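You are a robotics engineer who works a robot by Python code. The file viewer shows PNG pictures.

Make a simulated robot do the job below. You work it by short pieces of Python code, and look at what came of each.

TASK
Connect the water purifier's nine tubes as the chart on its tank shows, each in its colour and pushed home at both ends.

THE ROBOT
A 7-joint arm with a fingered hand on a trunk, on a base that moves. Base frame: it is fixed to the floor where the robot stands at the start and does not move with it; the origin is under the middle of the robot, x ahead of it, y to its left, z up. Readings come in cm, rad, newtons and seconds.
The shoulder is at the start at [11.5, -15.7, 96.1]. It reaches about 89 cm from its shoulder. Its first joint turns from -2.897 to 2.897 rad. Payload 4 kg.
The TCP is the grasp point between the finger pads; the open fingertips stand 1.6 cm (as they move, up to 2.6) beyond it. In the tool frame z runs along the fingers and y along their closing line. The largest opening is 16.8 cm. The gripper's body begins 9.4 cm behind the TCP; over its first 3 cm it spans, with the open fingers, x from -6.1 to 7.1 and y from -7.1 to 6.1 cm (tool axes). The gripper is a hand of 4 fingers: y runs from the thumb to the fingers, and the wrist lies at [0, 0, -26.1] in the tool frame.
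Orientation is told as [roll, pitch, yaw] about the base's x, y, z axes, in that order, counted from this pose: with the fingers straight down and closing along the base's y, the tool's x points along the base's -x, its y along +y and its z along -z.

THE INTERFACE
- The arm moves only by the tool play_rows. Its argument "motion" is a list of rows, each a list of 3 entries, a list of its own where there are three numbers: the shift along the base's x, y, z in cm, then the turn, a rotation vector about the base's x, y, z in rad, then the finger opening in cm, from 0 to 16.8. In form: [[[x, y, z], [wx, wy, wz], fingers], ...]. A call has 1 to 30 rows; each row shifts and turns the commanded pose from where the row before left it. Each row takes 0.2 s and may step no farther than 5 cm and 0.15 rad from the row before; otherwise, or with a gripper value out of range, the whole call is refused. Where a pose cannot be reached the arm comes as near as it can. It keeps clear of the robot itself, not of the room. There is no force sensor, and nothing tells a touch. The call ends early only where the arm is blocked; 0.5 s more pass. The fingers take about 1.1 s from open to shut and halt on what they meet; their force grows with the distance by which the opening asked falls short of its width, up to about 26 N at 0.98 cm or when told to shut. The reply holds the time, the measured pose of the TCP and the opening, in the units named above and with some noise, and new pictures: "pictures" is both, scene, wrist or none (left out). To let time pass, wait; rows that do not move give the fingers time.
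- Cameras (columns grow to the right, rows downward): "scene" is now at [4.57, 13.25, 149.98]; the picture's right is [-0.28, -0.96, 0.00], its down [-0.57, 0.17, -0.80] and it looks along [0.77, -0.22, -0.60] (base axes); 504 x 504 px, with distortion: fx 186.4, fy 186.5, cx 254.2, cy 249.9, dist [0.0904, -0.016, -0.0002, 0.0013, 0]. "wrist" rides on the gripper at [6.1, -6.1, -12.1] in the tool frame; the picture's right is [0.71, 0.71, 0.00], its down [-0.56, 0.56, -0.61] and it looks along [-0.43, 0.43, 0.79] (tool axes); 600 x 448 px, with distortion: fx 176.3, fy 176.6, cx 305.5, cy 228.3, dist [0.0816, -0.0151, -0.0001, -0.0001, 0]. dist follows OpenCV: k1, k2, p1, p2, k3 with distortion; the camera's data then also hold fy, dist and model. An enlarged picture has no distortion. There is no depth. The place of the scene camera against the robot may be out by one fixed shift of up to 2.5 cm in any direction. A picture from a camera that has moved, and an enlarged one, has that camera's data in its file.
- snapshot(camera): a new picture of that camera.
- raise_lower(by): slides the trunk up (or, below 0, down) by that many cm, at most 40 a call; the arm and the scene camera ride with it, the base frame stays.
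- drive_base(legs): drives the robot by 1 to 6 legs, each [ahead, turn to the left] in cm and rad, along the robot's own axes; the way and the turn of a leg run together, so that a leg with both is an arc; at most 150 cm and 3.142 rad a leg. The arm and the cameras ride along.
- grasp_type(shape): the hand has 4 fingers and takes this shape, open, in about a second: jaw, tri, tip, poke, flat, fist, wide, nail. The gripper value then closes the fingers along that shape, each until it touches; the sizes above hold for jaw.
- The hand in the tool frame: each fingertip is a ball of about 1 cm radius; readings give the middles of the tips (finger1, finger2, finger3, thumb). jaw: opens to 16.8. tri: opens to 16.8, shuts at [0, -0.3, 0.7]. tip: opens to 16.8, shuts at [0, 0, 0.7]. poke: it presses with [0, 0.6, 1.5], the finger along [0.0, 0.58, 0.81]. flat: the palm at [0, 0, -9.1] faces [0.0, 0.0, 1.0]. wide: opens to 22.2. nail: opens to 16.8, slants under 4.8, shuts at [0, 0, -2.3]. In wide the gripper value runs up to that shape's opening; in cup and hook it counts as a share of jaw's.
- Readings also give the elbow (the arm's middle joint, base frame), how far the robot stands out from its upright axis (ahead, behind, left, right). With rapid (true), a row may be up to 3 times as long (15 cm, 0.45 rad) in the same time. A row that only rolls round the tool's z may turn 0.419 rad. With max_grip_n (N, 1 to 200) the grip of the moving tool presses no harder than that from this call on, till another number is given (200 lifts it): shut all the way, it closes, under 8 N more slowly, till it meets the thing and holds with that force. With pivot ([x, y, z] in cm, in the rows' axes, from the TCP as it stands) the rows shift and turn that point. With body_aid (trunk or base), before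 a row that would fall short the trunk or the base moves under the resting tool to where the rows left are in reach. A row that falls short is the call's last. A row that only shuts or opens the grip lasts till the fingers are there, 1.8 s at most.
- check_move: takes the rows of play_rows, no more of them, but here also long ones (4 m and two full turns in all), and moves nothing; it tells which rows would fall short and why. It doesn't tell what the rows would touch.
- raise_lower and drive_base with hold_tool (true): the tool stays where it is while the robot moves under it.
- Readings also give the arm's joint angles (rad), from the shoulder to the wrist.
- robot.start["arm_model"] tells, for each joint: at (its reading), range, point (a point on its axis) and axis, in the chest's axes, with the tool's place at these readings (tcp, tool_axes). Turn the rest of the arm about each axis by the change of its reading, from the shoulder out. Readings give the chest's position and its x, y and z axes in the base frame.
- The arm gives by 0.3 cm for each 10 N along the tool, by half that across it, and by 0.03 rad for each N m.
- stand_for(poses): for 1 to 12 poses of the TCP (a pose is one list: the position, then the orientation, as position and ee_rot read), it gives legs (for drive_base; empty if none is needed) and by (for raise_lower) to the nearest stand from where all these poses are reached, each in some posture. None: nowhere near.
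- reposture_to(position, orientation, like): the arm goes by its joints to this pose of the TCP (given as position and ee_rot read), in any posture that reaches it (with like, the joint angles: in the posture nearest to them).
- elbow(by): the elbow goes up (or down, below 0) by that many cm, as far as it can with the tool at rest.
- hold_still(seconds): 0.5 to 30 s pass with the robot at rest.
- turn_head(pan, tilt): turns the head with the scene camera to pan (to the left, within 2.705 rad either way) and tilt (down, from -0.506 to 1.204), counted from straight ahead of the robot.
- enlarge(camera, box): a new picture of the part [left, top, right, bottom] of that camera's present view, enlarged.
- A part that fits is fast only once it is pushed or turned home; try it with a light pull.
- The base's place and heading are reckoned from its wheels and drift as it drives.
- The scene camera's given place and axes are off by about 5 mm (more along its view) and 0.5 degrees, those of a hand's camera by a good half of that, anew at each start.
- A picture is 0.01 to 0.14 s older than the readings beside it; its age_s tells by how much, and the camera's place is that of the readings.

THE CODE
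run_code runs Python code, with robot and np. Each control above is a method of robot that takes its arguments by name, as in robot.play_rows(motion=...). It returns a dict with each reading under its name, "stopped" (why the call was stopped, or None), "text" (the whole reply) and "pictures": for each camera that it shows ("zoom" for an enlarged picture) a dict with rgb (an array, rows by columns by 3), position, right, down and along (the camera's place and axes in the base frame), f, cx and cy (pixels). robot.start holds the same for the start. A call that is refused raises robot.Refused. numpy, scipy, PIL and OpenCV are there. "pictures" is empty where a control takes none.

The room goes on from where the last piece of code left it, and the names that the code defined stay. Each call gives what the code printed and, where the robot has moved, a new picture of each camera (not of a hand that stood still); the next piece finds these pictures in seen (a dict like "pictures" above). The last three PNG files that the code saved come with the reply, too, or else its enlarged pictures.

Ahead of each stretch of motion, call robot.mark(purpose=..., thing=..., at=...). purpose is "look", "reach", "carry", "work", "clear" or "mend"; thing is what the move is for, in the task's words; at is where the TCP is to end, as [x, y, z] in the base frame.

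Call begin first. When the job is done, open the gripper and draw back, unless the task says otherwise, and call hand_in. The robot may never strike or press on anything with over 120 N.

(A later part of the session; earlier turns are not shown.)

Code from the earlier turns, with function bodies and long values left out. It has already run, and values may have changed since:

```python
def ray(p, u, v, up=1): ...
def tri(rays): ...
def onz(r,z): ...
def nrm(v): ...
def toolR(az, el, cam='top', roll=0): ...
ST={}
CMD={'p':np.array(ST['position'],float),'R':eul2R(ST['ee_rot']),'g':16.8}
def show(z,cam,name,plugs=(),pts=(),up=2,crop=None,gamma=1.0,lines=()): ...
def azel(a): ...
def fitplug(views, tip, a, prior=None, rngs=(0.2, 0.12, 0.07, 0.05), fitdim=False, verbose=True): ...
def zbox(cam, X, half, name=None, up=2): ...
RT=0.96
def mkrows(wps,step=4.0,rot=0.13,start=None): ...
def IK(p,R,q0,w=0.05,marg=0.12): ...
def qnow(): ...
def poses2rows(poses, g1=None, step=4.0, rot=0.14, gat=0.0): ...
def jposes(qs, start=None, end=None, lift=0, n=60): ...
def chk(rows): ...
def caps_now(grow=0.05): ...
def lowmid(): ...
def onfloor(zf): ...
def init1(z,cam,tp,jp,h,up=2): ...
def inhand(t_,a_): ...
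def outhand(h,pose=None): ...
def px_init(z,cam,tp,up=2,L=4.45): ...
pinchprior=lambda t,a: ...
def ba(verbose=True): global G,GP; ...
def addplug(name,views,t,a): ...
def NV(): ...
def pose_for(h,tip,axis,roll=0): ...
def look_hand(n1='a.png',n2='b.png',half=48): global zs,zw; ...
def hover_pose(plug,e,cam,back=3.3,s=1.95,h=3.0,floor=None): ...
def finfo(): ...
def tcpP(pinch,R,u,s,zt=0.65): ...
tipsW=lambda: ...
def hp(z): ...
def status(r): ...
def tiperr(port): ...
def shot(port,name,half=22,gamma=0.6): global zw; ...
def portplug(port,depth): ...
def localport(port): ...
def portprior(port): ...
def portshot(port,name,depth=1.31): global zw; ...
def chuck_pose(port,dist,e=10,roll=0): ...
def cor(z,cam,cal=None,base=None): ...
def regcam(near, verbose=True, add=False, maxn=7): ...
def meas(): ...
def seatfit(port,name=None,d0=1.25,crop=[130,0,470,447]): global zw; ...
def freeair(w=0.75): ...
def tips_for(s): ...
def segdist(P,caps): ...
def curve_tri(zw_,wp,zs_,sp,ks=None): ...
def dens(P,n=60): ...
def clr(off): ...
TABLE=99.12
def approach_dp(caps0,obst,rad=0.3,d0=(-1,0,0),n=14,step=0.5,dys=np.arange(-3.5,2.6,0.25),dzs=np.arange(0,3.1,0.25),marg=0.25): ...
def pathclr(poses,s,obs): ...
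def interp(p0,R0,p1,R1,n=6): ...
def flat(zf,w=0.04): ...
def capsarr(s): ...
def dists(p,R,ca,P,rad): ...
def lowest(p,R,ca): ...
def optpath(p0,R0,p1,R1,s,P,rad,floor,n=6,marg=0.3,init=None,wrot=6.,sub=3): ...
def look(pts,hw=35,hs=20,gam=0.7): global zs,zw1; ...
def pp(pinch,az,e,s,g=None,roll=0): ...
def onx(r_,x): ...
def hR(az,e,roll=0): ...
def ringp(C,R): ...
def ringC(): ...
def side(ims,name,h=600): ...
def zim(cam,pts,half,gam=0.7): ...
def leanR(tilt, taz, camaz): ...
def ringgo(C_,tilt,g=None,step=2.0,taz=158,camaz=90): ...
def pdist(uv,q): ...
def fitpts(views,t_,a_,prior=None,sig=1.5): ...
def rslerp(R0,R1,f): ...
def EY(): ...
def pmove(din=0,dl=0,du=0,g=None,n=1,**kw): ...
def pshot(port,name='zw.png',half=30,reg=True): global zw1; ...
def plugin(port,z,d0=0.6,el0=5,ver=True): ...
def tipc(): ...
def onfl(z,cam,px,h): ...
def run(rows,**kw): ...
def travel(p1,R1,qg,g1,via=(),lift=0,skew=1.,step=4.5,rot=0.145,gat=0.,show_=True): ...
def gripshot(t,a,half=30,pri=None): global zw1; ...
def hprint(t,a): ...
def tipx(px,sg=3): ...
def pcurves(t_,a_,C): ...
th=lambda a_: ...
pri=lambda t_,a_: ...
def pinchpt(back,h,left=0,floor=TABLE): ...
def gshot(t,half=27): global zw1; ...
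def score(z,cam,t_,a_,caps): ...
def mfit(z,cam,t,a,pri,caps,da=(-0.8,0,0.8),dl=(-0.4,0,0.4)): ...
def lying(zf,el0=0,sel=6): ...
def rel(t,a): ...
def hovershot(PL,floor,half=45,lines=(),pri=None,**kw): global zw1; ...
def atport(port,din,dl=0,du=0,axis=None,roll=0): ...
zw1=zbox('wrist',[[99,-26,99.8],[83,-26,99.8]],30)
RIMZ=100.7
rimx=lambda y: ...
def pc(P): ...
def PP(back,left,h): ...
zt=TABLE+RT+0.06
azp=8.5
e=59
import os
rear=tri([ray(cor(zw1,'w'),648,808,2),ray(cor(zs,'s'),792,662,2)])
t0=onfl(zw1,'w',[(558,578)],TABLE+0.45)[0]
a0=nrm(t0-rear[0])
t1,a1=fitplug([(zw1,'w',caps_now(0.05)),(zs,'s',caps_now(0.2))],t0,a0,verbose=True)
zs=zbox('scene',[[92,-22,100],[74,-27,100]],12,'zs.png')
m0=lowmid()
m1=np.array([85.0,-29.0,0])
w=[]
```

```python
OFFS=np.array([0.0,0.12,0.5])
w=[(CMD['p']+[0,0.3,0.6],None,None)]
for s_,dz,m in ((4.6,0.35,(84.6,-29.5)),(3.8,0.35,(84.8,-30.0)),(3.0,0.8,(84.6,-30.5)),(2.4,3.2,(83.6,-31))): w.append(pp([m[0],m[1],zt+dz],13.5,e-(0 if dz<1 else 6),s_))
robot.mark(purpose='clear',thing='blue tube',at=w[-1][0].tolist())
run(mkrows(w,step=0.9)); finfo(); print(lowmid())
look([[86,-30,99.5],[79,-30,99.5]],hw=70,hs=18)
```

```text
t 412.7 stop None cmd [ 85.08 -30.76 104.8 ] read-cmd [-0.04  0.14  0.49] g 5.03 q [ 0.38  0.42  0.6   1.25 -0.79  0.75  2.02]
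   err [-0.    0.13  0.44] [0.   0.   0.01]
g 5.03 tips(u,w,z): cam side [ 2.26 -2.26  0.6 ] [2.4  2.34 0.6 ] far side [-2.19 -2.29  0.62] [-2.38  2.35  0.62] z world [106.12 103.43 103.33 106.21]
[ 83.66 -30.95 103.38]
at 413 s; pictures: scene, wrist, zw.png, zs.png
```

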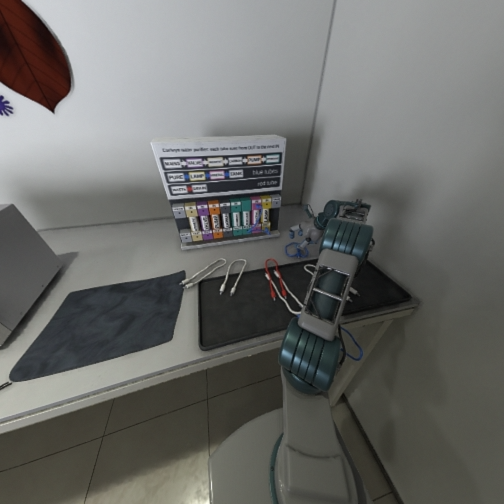

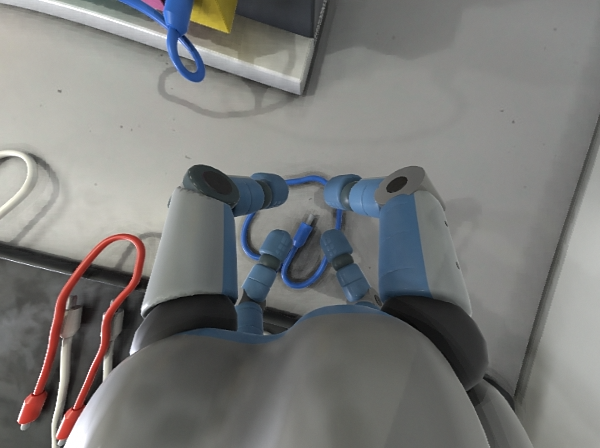

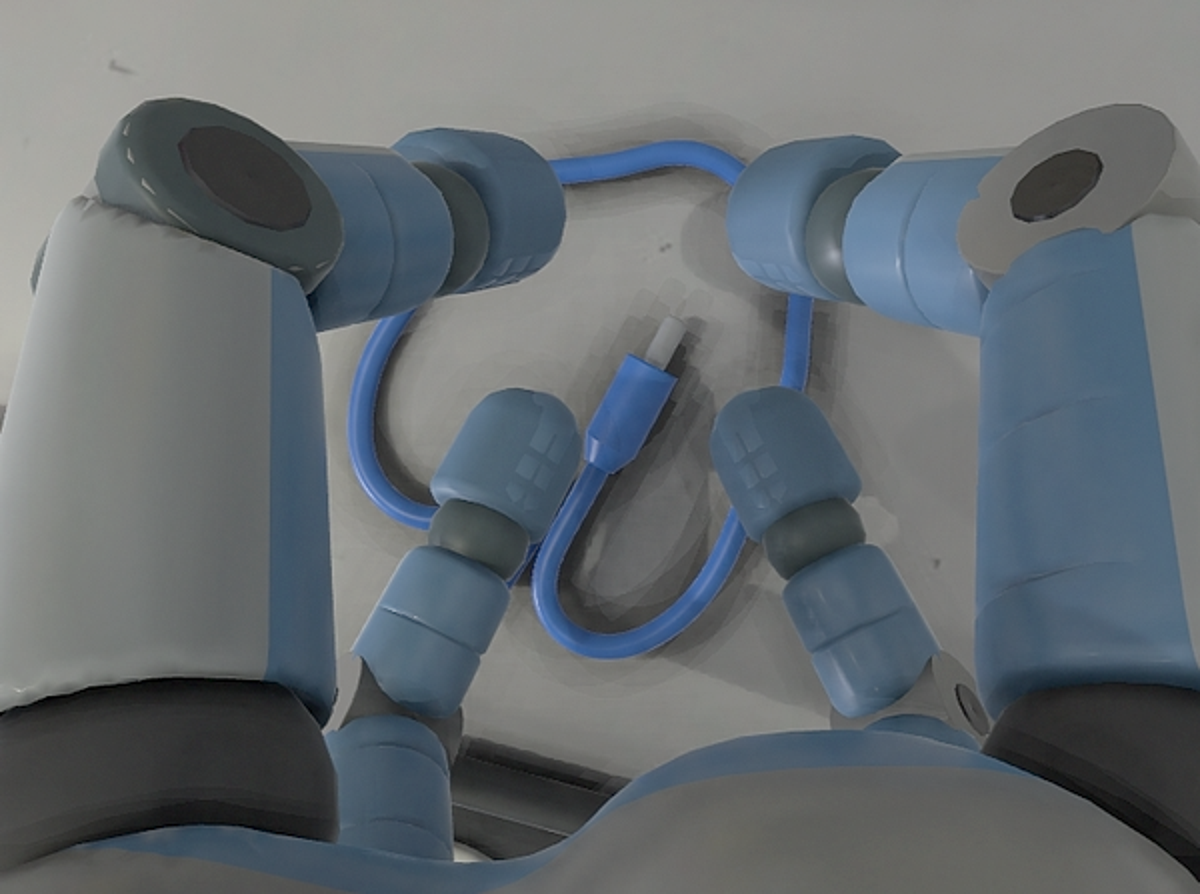

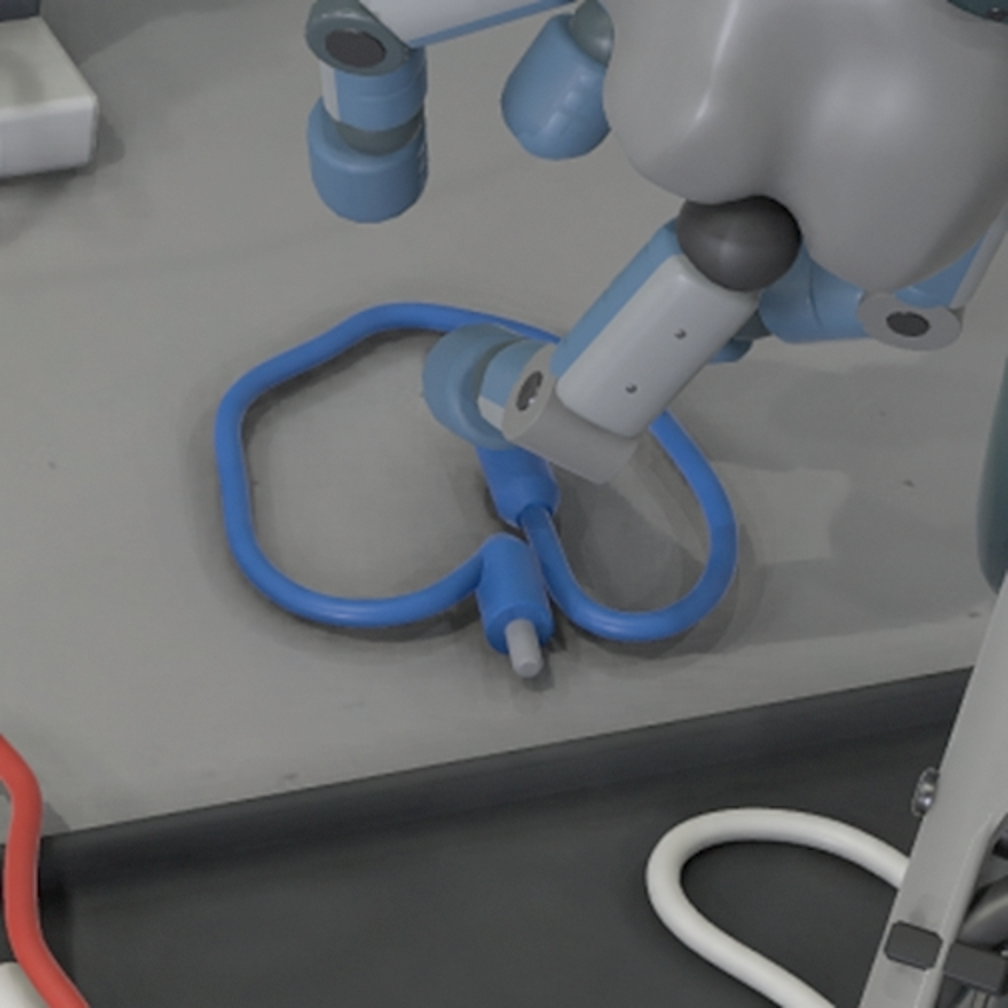

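```python
rear=tri([ray(cor(zw1,'w'),600,466,2),ray(cor(zs,'s'),532,515,2)]); print(rear)
r_=ray(cor(zw1,'w'),678,320,2)
for h in (0.4,0.7,1.0,1.3): 
    t0=onz(r_,TABLE+h); print(h,t0,np.linalg.norm(t0-rear[0]))
t0=onz(r_,TABLE+0.8); a0=nrm(t0-rear[0])
t1,a1=fitplug([(zw1,'w',caps_now(0.05)),(zs,'s',caps_now(0.2))],t0,a0,verbose=True)
print(t1,np.degrees(azel(a1)),'back,left,up',rel(t1,a1), (t1-a1*2.85)[2]-TABLE)
side([show(zw1,'w','zw.png',[(t1,a1)],gamma=0.6,crop=[230,120,420,340]),show(zs,'s','zs.png',[(t1,a1)],gamma=0.6,crop=[180,150,380,350])],'a.png')
os.remove('zw.png'); os.remove('zs.png')
t,a=t1,a1; l=nrm(np.cross([0,0,1],a)); ah=nrm(a*[1,1,0])
print('swivel tail, tip',pc(onfl(zs,'s',[(497,552),(527,665)],TABLE+.7)),'its strand',pc(onfl(zs,'s',[(440,598),(370,612),(280,590)],TABLE+.3)))
print('right strand',pc(onfl(zw1,'w',[(800,310),(792,380),(735,525),(690,605),(620,645)],TABLE+.3)),'front',pc(onfl(zw1,'w',[(560,170),(680,152),(740,175)],TABLE+.3)))
```

```text
(array([ 82.28, -30.14,  99.78]), [0.02, 0.02])
0.4 [ 86.27 -31.17  99.52] 4.124620718646994
0.7 [ 86.24 -31.16  99.82] 4.094740288886592
1.0 [ 86.22 -31.16 100.12] 4.086843967706262
1.3 [ 86.2  -31.15 100.42] 4.101058743974533
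fit tip [ 86.25 -31.14  99.92] az,el [-14.2   2. ] n [83, 28] med 0.51 sd [0.01 0.01 0.05] [0.3  0.97] {}
[ 86.25 -31.14  99.92] [-14.23   1.97] back,left,up [ 2.43 -0.46  3.54] 0.7054425410004086
swivel tail, tip [[5.41, 1.07, 0.7], [9.2, 1.31, 0.7]] its strand [[6.42, 2.46, 0.3], [6.83, 4.03, 0.3], [6.0, 5.78, 0.3]]
right strand [[-1.7, -2.62, 0.3], [-0.05, -3.28, 0.3], [3.86, -3.74, 0.3], [6.18, -3.7, 0.3], [7.92, -2.61, 0.3]] front [[-1.95, 4.36, 0.3], [-3.77, 1.91, 0.3], [-3.97, 0.31, 0.3]]
at 413 s; pictures: a.png
```

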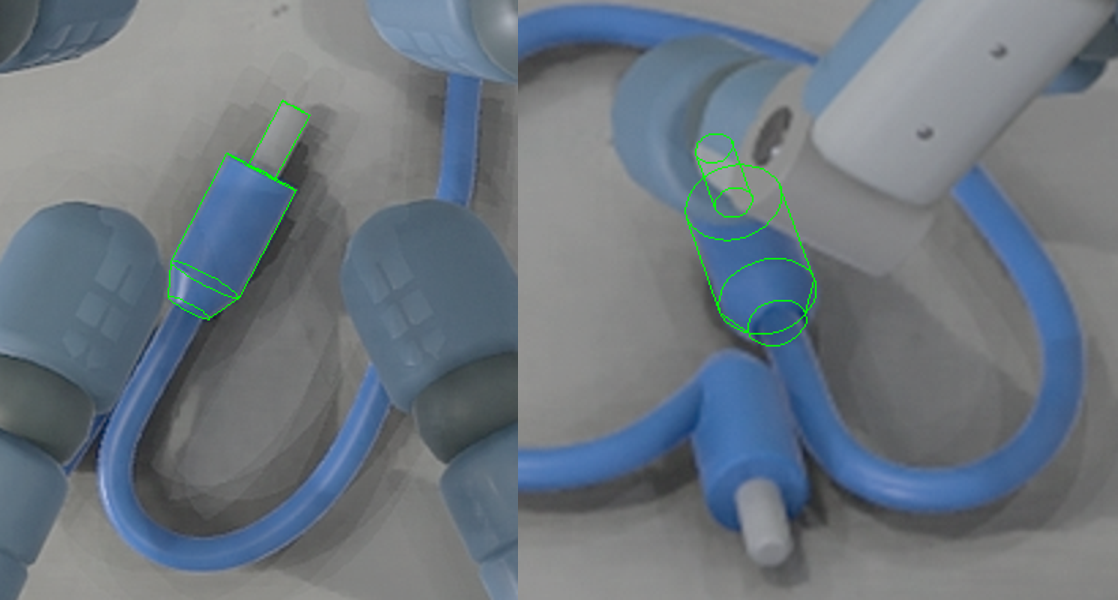

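```python
PL=(t1,a1); azp=-14.2; e=42
P0=PP(2.87,0,TABLE+RT)
w=[pp(P0+[0,0,1.5],azp,e,1.65)]
rows=mkrows(w,step=1.5,rot=0.11); chk(rows)
robot.mark(purpose='reach',thing='blue tube',at=pp(P0,azp,e,1.65)[0].tolist())
run(rows); finfo(); PL=hovershot(PL,TABLE); print(PL[0],np.degrees(azel(PL[1])))
```

```text
5 rows: every row is in reach
t 414.2 stop None cmd [ 84.07 -30.7  102.74] read-cmd [0.01 0.22 0.55] g 3.0 q [ 0.11  0.67  0.35  1.84 -0.4   0.18  2.05]
   err [-0.02  0.13  0.45] [0.   0.   0.01]
g 3.0 tips(u,w,z): cam side [ 1.21 -1.12  0.46] [1.41 1.47 0.39] far side [-1.21 -1.28  0.42] [-1.34  1.27  0.34] z world [103.77 102.01 101.96 103.98]
fit tip [ 86.35 -31.06  99.8 ] az,el [-14.   -0.8] n [39] med 0.41 sd [0.02 0.01 0.06] [0.28 1.11] {}
score 31.2
back,left,up [ 2.96 -0.09  2.14]
[ 86.35 -31.06  99.8 ] [-13.96  -0.84]
at 414 s; pictures: scene, wrist, zw.png
```

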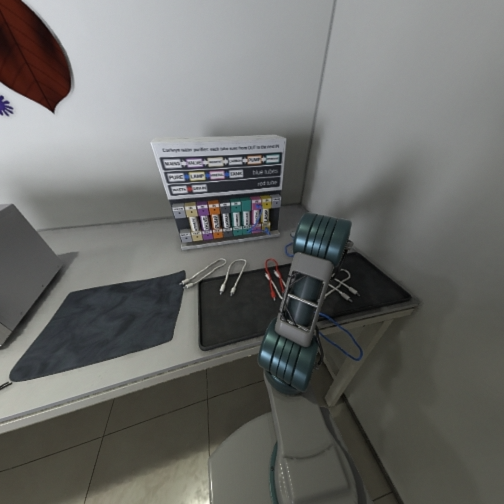

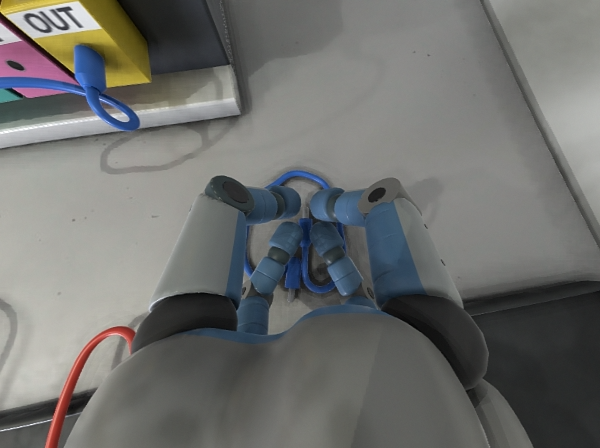

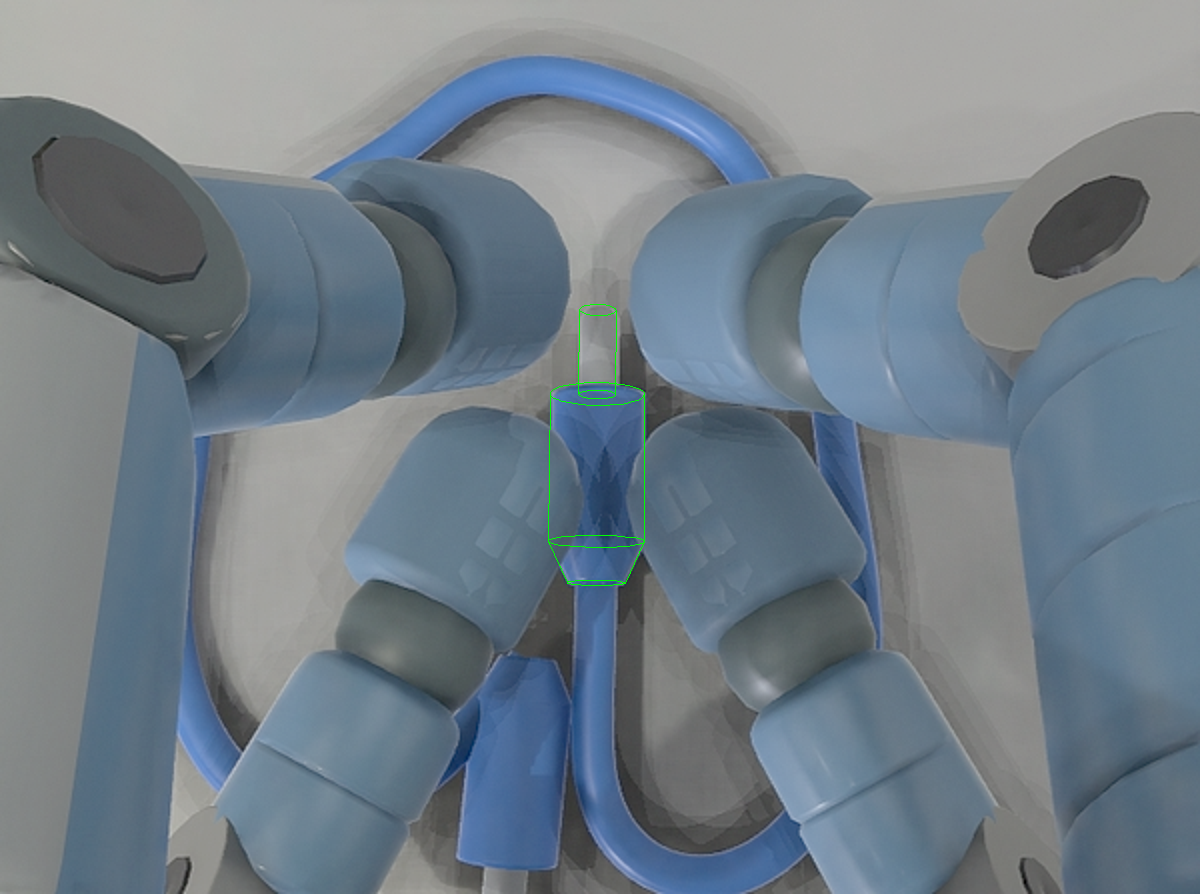

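```python
t,a=PL; l=nrm(np.cross([0,0,1],a)); ah=nrm(a*[1,1,0]); OFFS=np.array([-0.02,0.13,0.45])
P0=PP(2.9,0,TABLE+RT)
w=[pp(P0+[0,0,1.4],azp,e,1.75,g=3.15),pp(P0+[0,0,0.7],azp,e,1.75,g=3.15)]
run(mkrows(w,step=0.7)); finfo(); print(rel(t,a))
```

```text
t 415.1 stop None cmd [ 84.23 -30.66 102.07] read-cmd [-0.22  0.03  0.4 ] g 3.02 q [ 0.1   0.67  0.37  1.84 -0.39  0.16  2.05]
   err [-0.03  0.12  0.34] [0.   0.   0.01]
g 3.02 tips(u,w,z): cam side [ 1.77 -1.74  0.7 ] [1.81 1.73 0.66] far side [-1.77 -1.8   0.75] [-1.8   1.79  0.7 ] z world [103.25 100.59 100.6  103.3 ]
[ 2.89 -0.03  0.75]
at 415 s; pictures: scene, wrist
```

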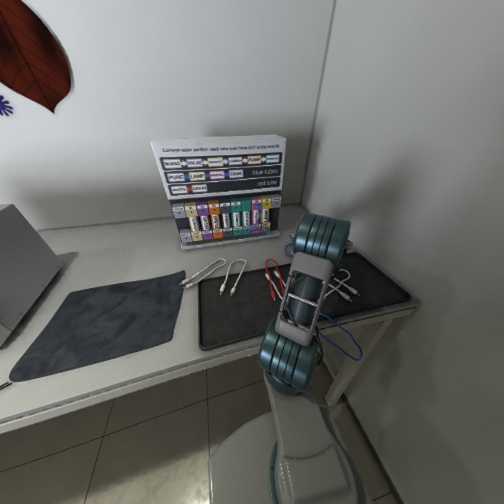

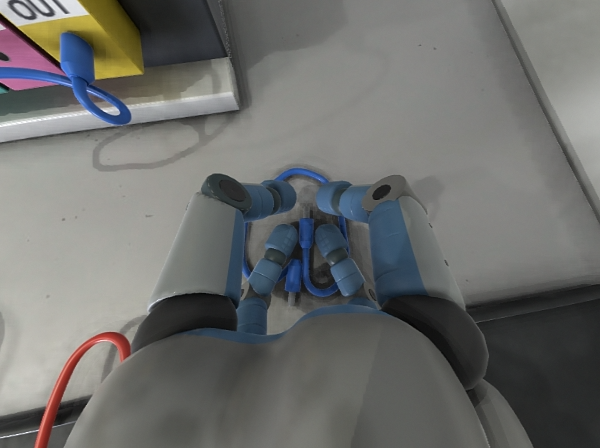

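```python
rows=[[[0,0,-0.3],[0,0,0],3.15],[[0,0,-0.27],[0,0,0],3.15],[[0,0,0],[0,0,0],3.15],[[0,0,-0.1],[0,0,0],2.3],[[0,0,0],[0,0,0],1.0]]
run(rows,max_grip_n=10); finfo(); print(rel(t,a)); im=gshot(t-a*1.5,30)
```

```text
t 418.4 stop None cmd [ 84.23 -30.66 101.4 ] read-cmd [-0.08  0.21  0.77] g 1.06 q [ 0.1   0.67  0.38  1.84 -0.39  0.14  2.04]
   err [-0.06  0.23  0.72] [ 0.   -0.    0.01]
g 1.06 tips(u,w,z): cam side [ 1.02 -0.96  0.6 ] [0.98 1.07 0.66] far side [-1.06 -1.05  0.74] [-0.64  0.75  0.4 ] z world [102.5  100.86 101.41 102.44]
[ 2.43 -0.01  1.31]
at 419 s; pictures: scene, wrist, zw.png
```

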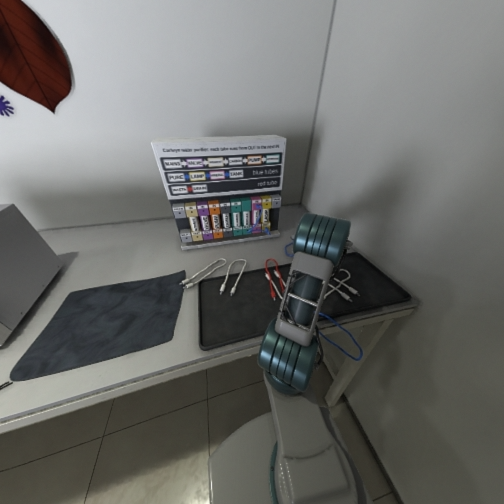

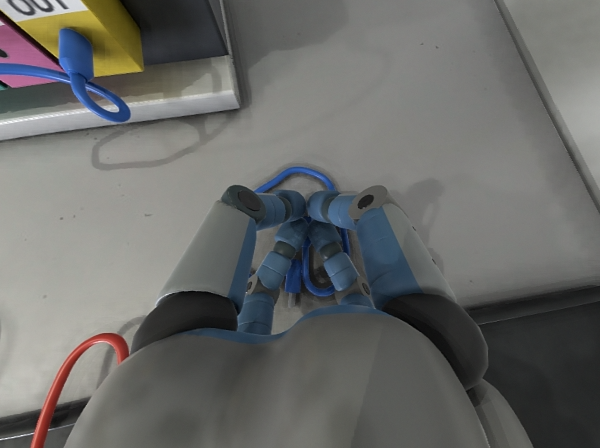

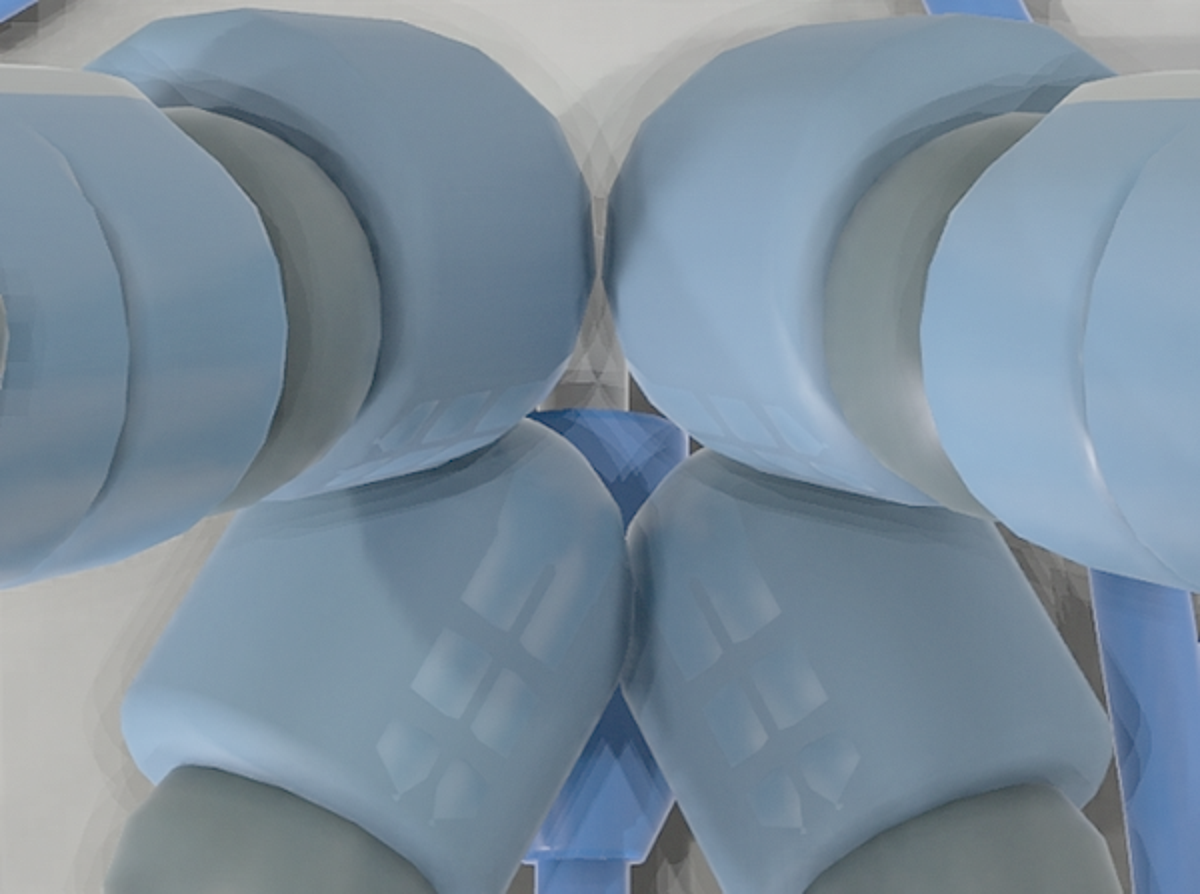

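```python
robot.mark(purpose='mend',thing='blue tube',at=CMD['p'].tolist())
run([[[0,0,0.25],[0,0,0],3.1],[[0,0,0],[0,0,0],3.1],[[0,0,-0.15],[0,0,0],3.1]]); finfo(); PL=hovershot(PL,TABLE); print(PL[0],np.degrees(azel(PL[1])))
```

```text
t 419.8 stop None cmd [ 84.23 -30.66 101.5 ] read-cmd [-0.09  0.18  0.48] g 3.18 q [ 0.1   0.67  0.38  1.84 -0.39  0.15  2.04]
   err [0.02 0.05 0.34] [0.   0.   0.01]
g 3.18 tips(u,w,z): cam side [ 1.72 -1.75  0.69] [1.7  1.79 0.66] far side [-1.78 -1.8   0.66] [-1.82  1.99  0.71] z world [102.63 100.05 100.   102.64]
fit tip [ 86.33 -31.29  99.84] az,el [-14.3  -0.6] n [69] med 0.29 sd [0.01 0.01 0.05] [0.22 0.92] {}
score 55.1
back,left,up [2.89 0.24 0.16]
[ 86.33 -31.29  99.84] [-14.3   -0.56]
at 420 s; pictures: scene, wrist, zw.png
```

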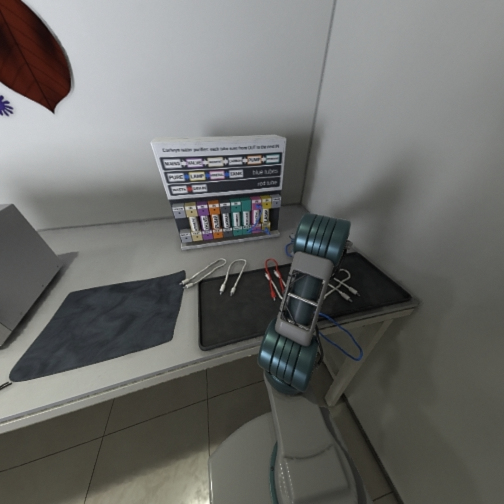

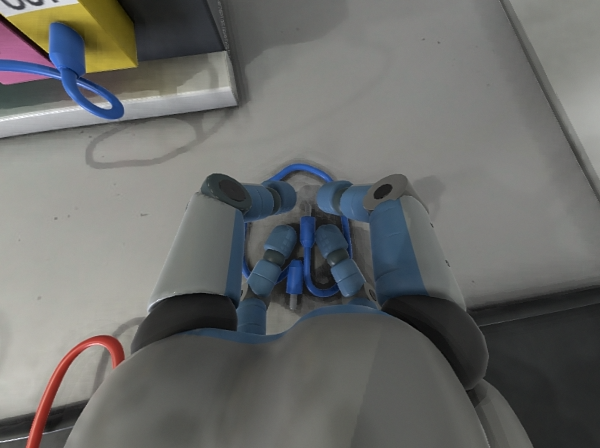

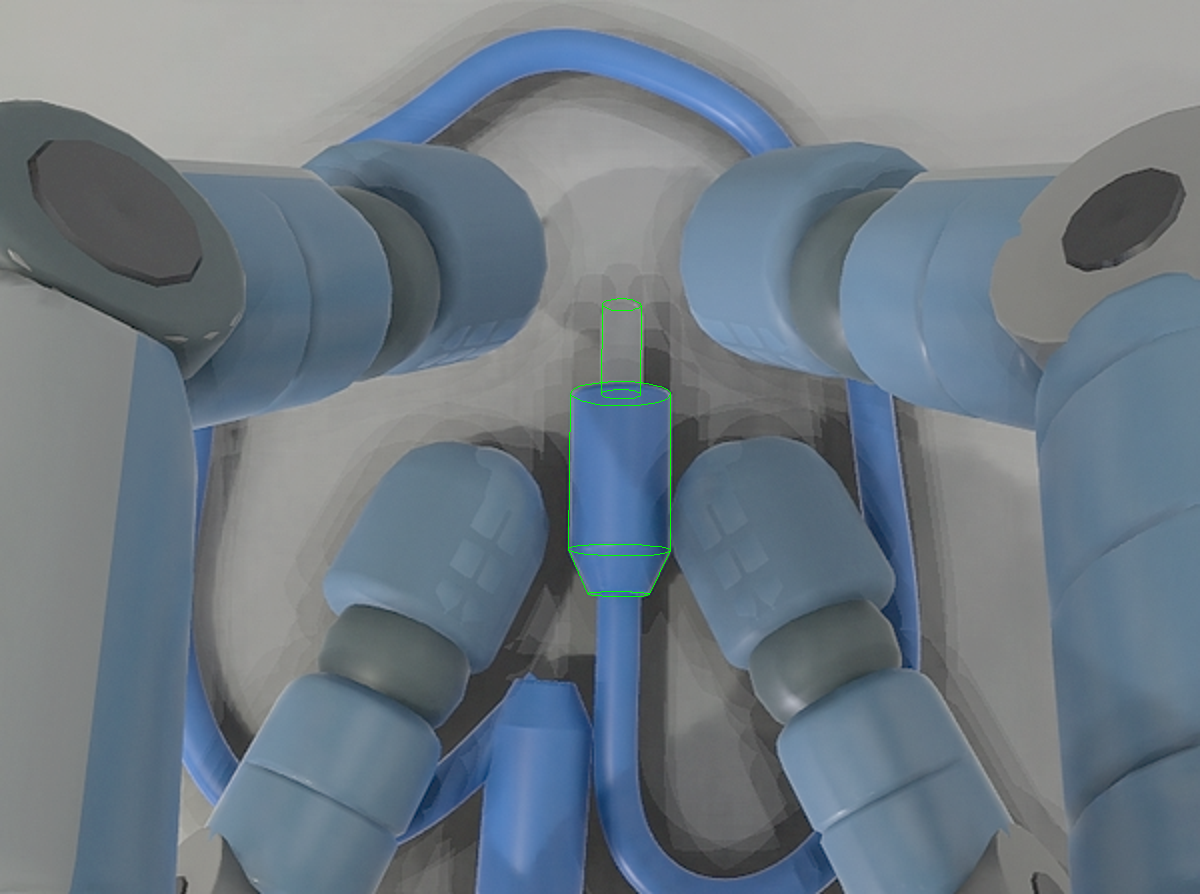

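```python
t,a=PL; l=nrm(np.cross([0,0,1],a)); ah=nrm(a*[1,1,0])
robot.mark(purpose='reach',thing='blue tube',at=CMD['p'].tolist())
d=-l*0.17-ah*0.08
run([[[d[0],d[1],0.0],[0,0,0],2.6],[[0,0,-0.12],[0,0,0],2.6]]); finfo(); PL=hovershot(PL,TABLE); print(PL[0],np.degrees(azel(PL[1])))
```

```text
t 420.8 stop None cmd [ 84.11 -30.81 101.38] read-cmd [-0.11  0.27  0.39] g 2.63 q [ 0.11  0.67  0.38  1.84 -0.39  0.14  2.04]
   err [-0.05  0.14  0.35] [0.   0.   0.01]
g 2.63 tips(u,w,z): cam side [ 1.44 -1.49  0.6 ] [1.59 1.58 0.64] far side [-1.49 -1.51  0.62] [-1.57  1.56  0.73] z world [102.41 100.22 100.09 102.5 ]
fit tip [ 86.2  -31.21  99.84] az,el [-12.6  -1.1] n [57] med 0.41 sd [0.01 0.01 0.05] [0.25 0.86] {}
score 44.4
back,left,up [2.74 0.12 0.28]
[ 86.2  -31.21  99.84] [-12.64  -1.05]
at 421 s; pictures: scene, wrist, zw.png
```

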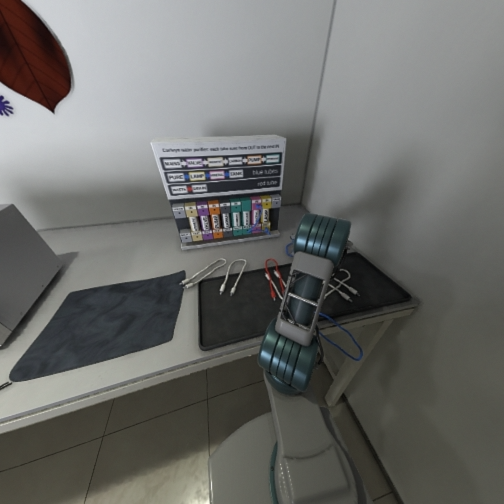

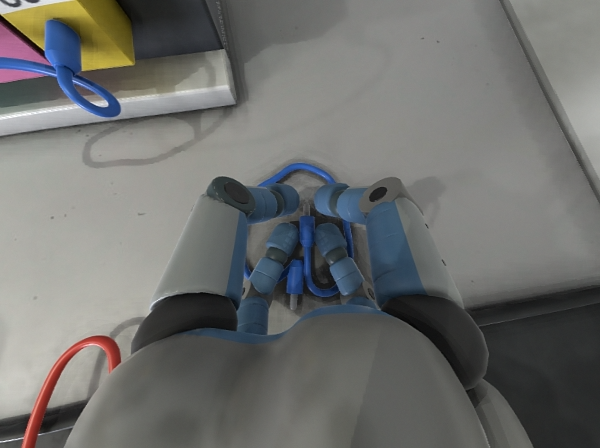

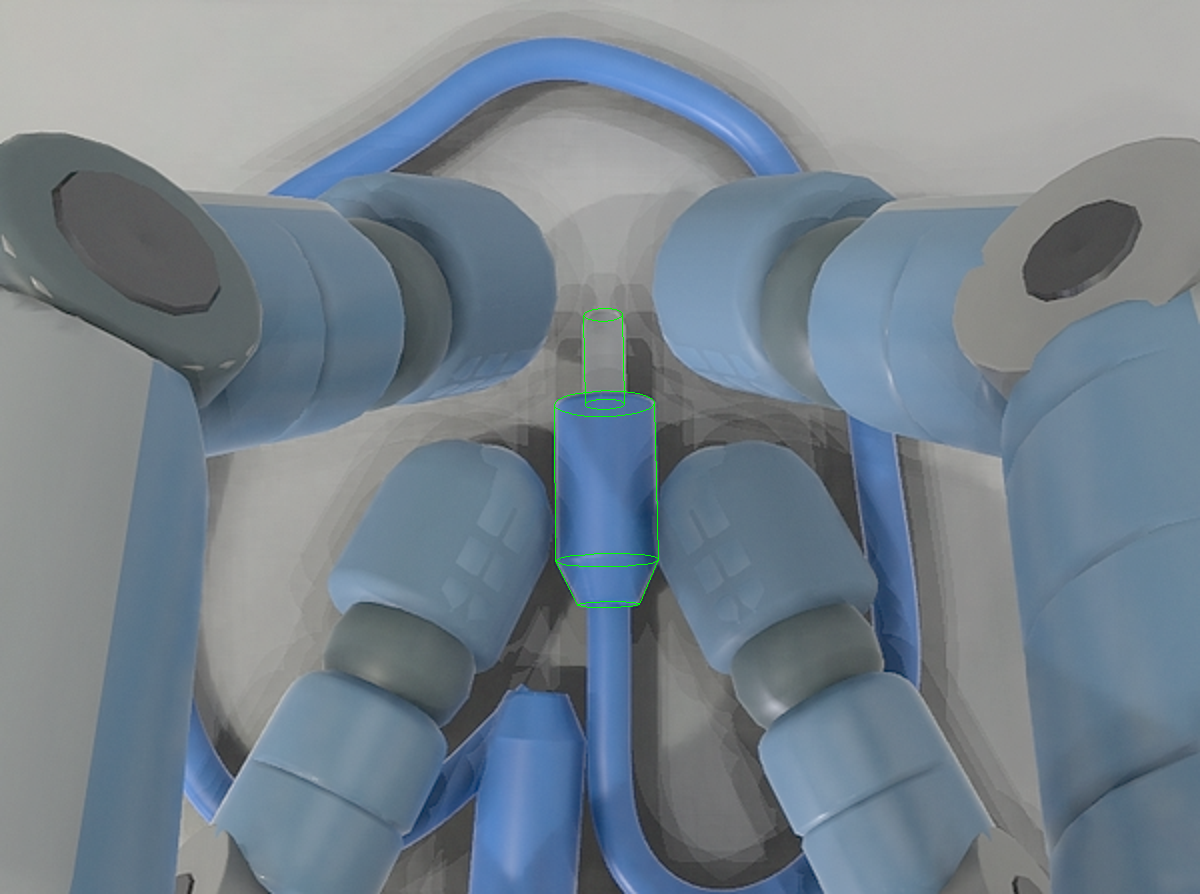

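```python
run([[[0,0,-0.14],[0,0,0],2.6],[[0,0,0],[0,0,0],2.6]],quiet=True); finfo(); print(rel(*PL))
run([[[0,0,0],[0,0,0],1.1]],max_grip_n=8); finfo(); print(rel(*PL)); im=gshot(t-a*1.5,30)
```

```text
g 2.52 tips(u,w,z): cam side [ 1.58 -1.58  0.64] [1.59 1.58 0.64] far side [-1.55 -1.56  0.69] [-1.57  1.56  0.73] z world [102.28  99.92  99.87 102.28]
[2.65 0.17 0.01]
t 426.8 stop None cmd [ 84.11 -30.81 101.24] read-cmd [0.   0.27 0.43] g 1.68 q [ 0.1   0.67  0.39  1.85 -0.39  0.14  2.04]
   err [-0.03  0.13  0.41] [0.   0.   0.01]
g 1.68 tips(u,w,z): cam side [ 0.57 -0.64  0.36] [0.89 0.86 0.39] far side [-1.23 -1.27  0.68] [-1.35  1.34  0.69] z world [101.82 100.27 100.18 102.04]
[2.56 0.1  0.34]
at 427 s; pictures: scene, wrist, zw.png
```

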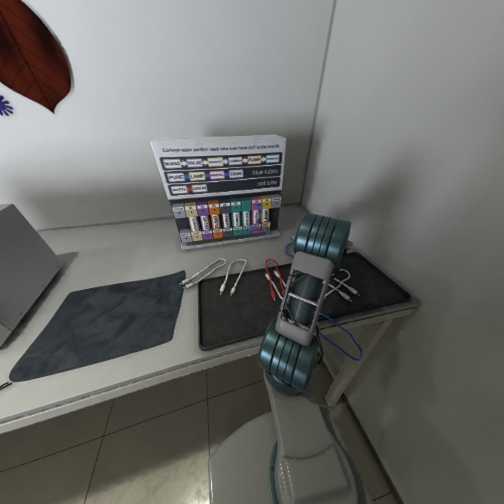

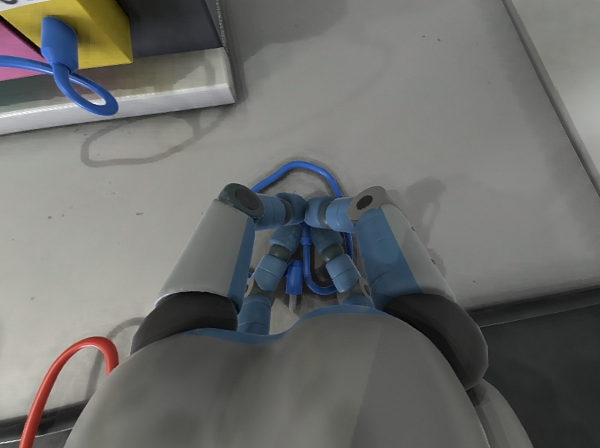

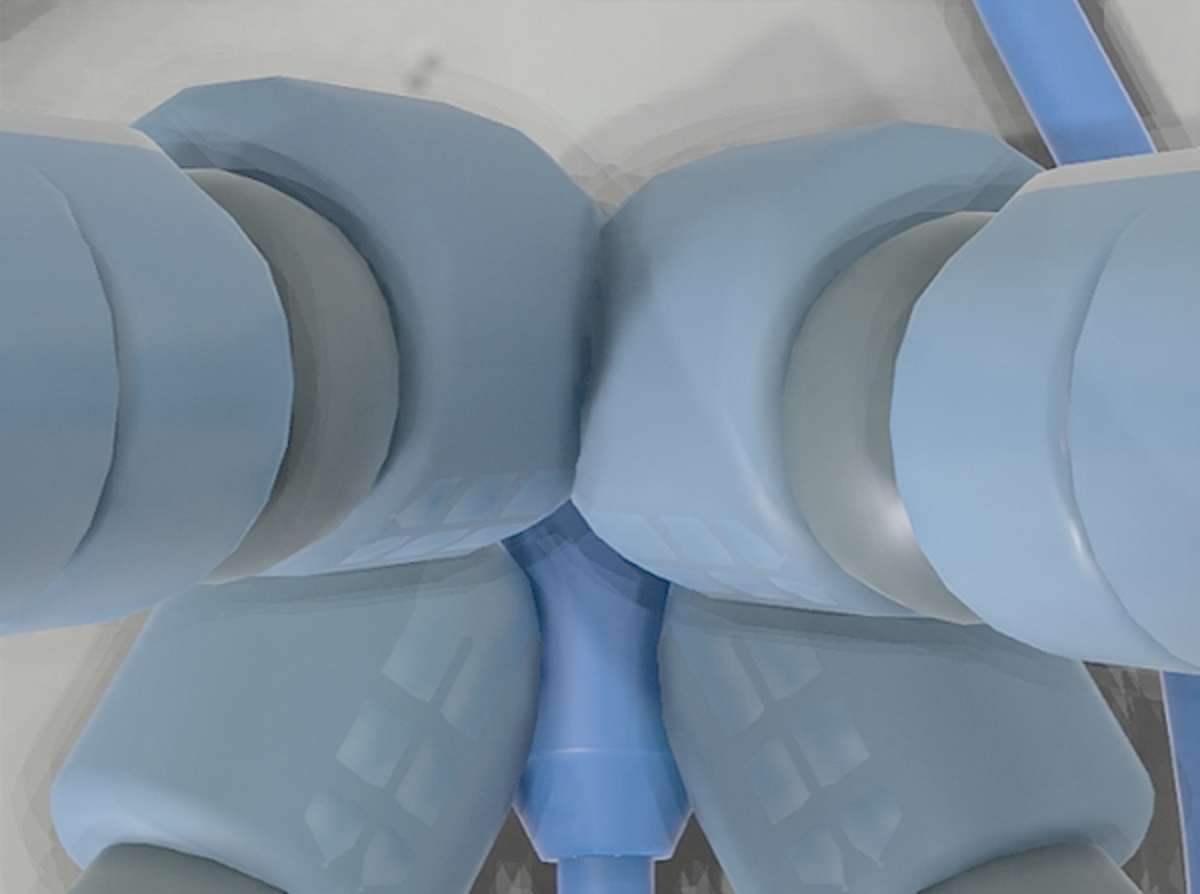

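```python
def lm_hand():
    f=np.array(ST['fingertips']); return (f[1]+f[2])/2
def atmid(m,az,e,roll=0,g=None,lm=None):
    R=toolR(az,e,'top',roll); return np.array(m,float)-R@(lm_hand() if lm is None else lm)-OFFS,R,g
OFFS=np.array([-0.03,0.13,0.38]); m0=lowmid(); LM=lm_hand(); print(m0,LM)
yr=-42.; RP=np.array([rimx(yr),yr,RIMZ+0.7])
w=[atmid(m0+[0,0,1.0],azp,e)+(0.5,),atmid(m0+[-0.3,-0.3,3.0],azp-3,e)+(1.0,),atmid([79.5,-35.5,104.2],-45,e)+(2,),atmid(RP+[0,0,2.3],-80,e)+(2,)]
rows=mkrows(w,rot=0.1); rr=chk(rows)
robot.mark(purpose='carry',thing='blue tube',at=w[-1][0].tolist())
run(rows); finfo(); print(lowmid(),RP)
look([lowmid(),RP],hw=60,hs=18)
```

```text
[ 83.73 -30.56 100.23] [-0.93  0.89  0.69]
18 rows: every row is in reach
t 430.9 stop None cmd [ 73.68 -42.48 104.74] read-cmd [-0.21  0.1   0.37] g 1.68 q [-0.11  0.64  0.5   1.54  0.65  0.38  2.74]
   err [-0.08  0.26  0.29] [-0.   -0.    0.01]
g 1.68 tips(u,w,z): cam side [ 0.57 -0.64  0.36] [0.89 0.86 0.39] far side [-1.23 -1.27  0.68] [-1.29  1.27  0.73] z world [105.21 103.65 103.58 105.43]
[ 73.55 -41.91 103.62] [ 73.62 -42.   101.4 ]
at 431 s; pictures: scene, wrist, zw.png, zs.png
```

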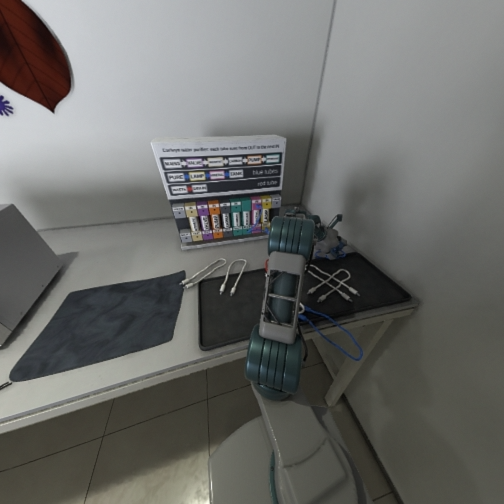

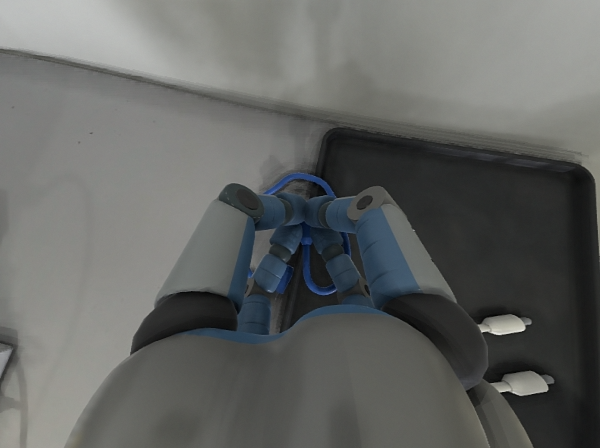

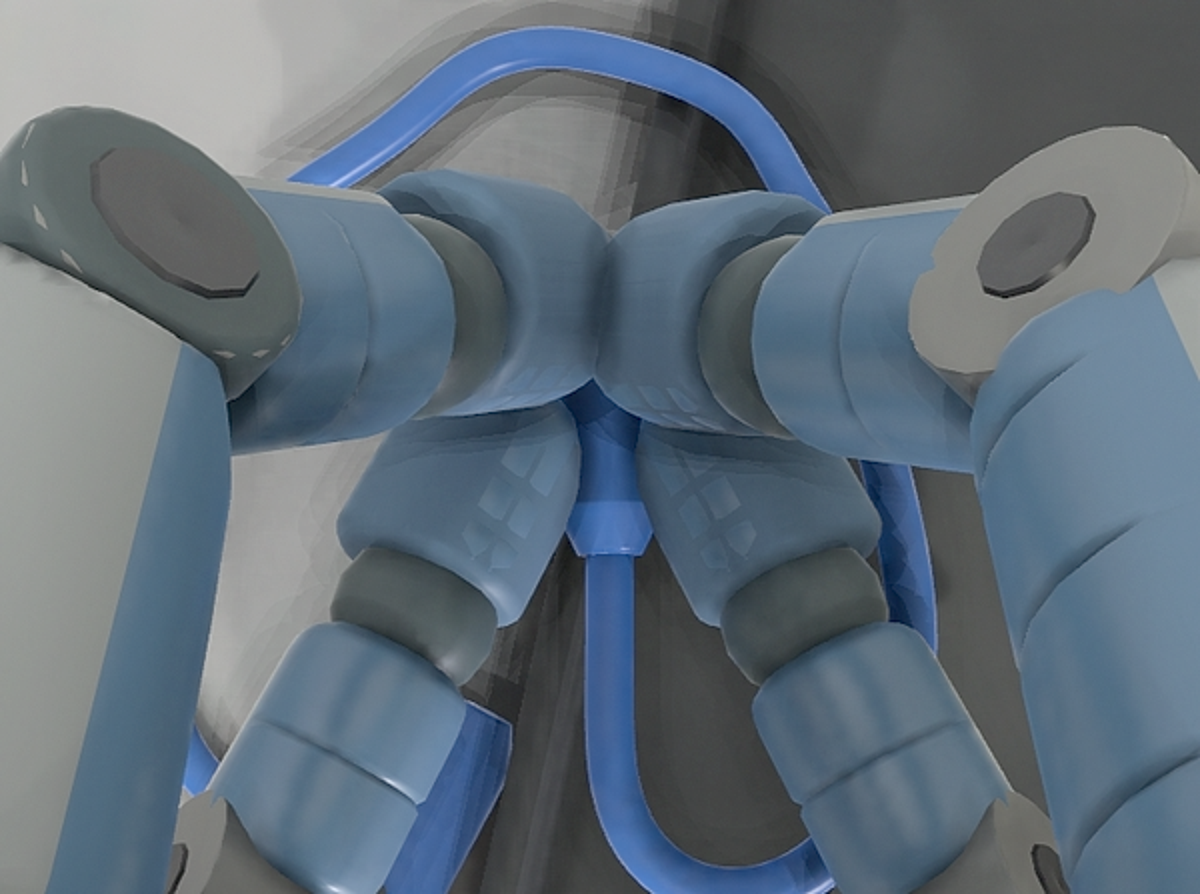

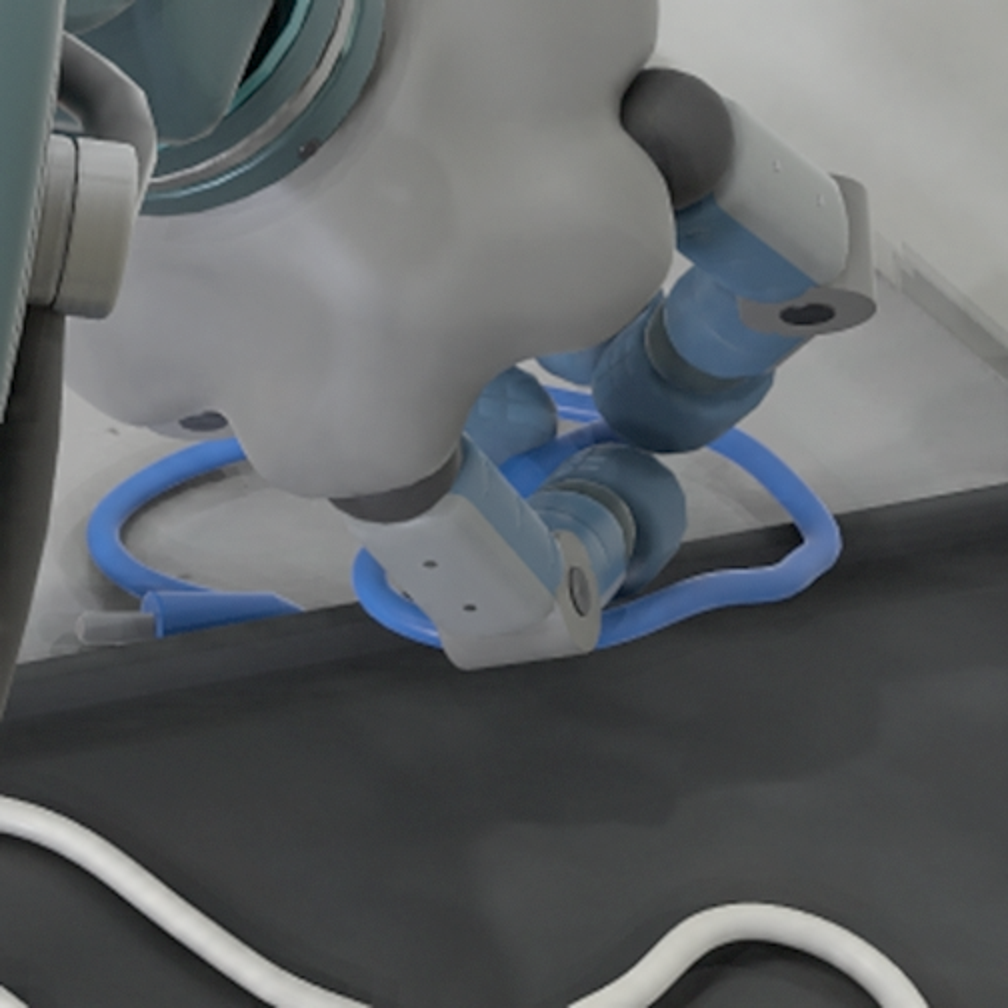

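```python
rl=lambda dx,z:[[rimx(y)+dx,y,z] for y in np.linspace(-55,-30,30)]
zw1=zbox('wrist',[lowmid(),RP],75); show(zw1,'w','zw.png',gamma=0.4,lines=[rl(0.25,RIMZ),rl(-0.25,RIMZ)],pts=[lowmid(),lowmid()*[1,1,0]+[0,0,RIMZ]])
```

```text
at 431 s; pictures: zw.png
```

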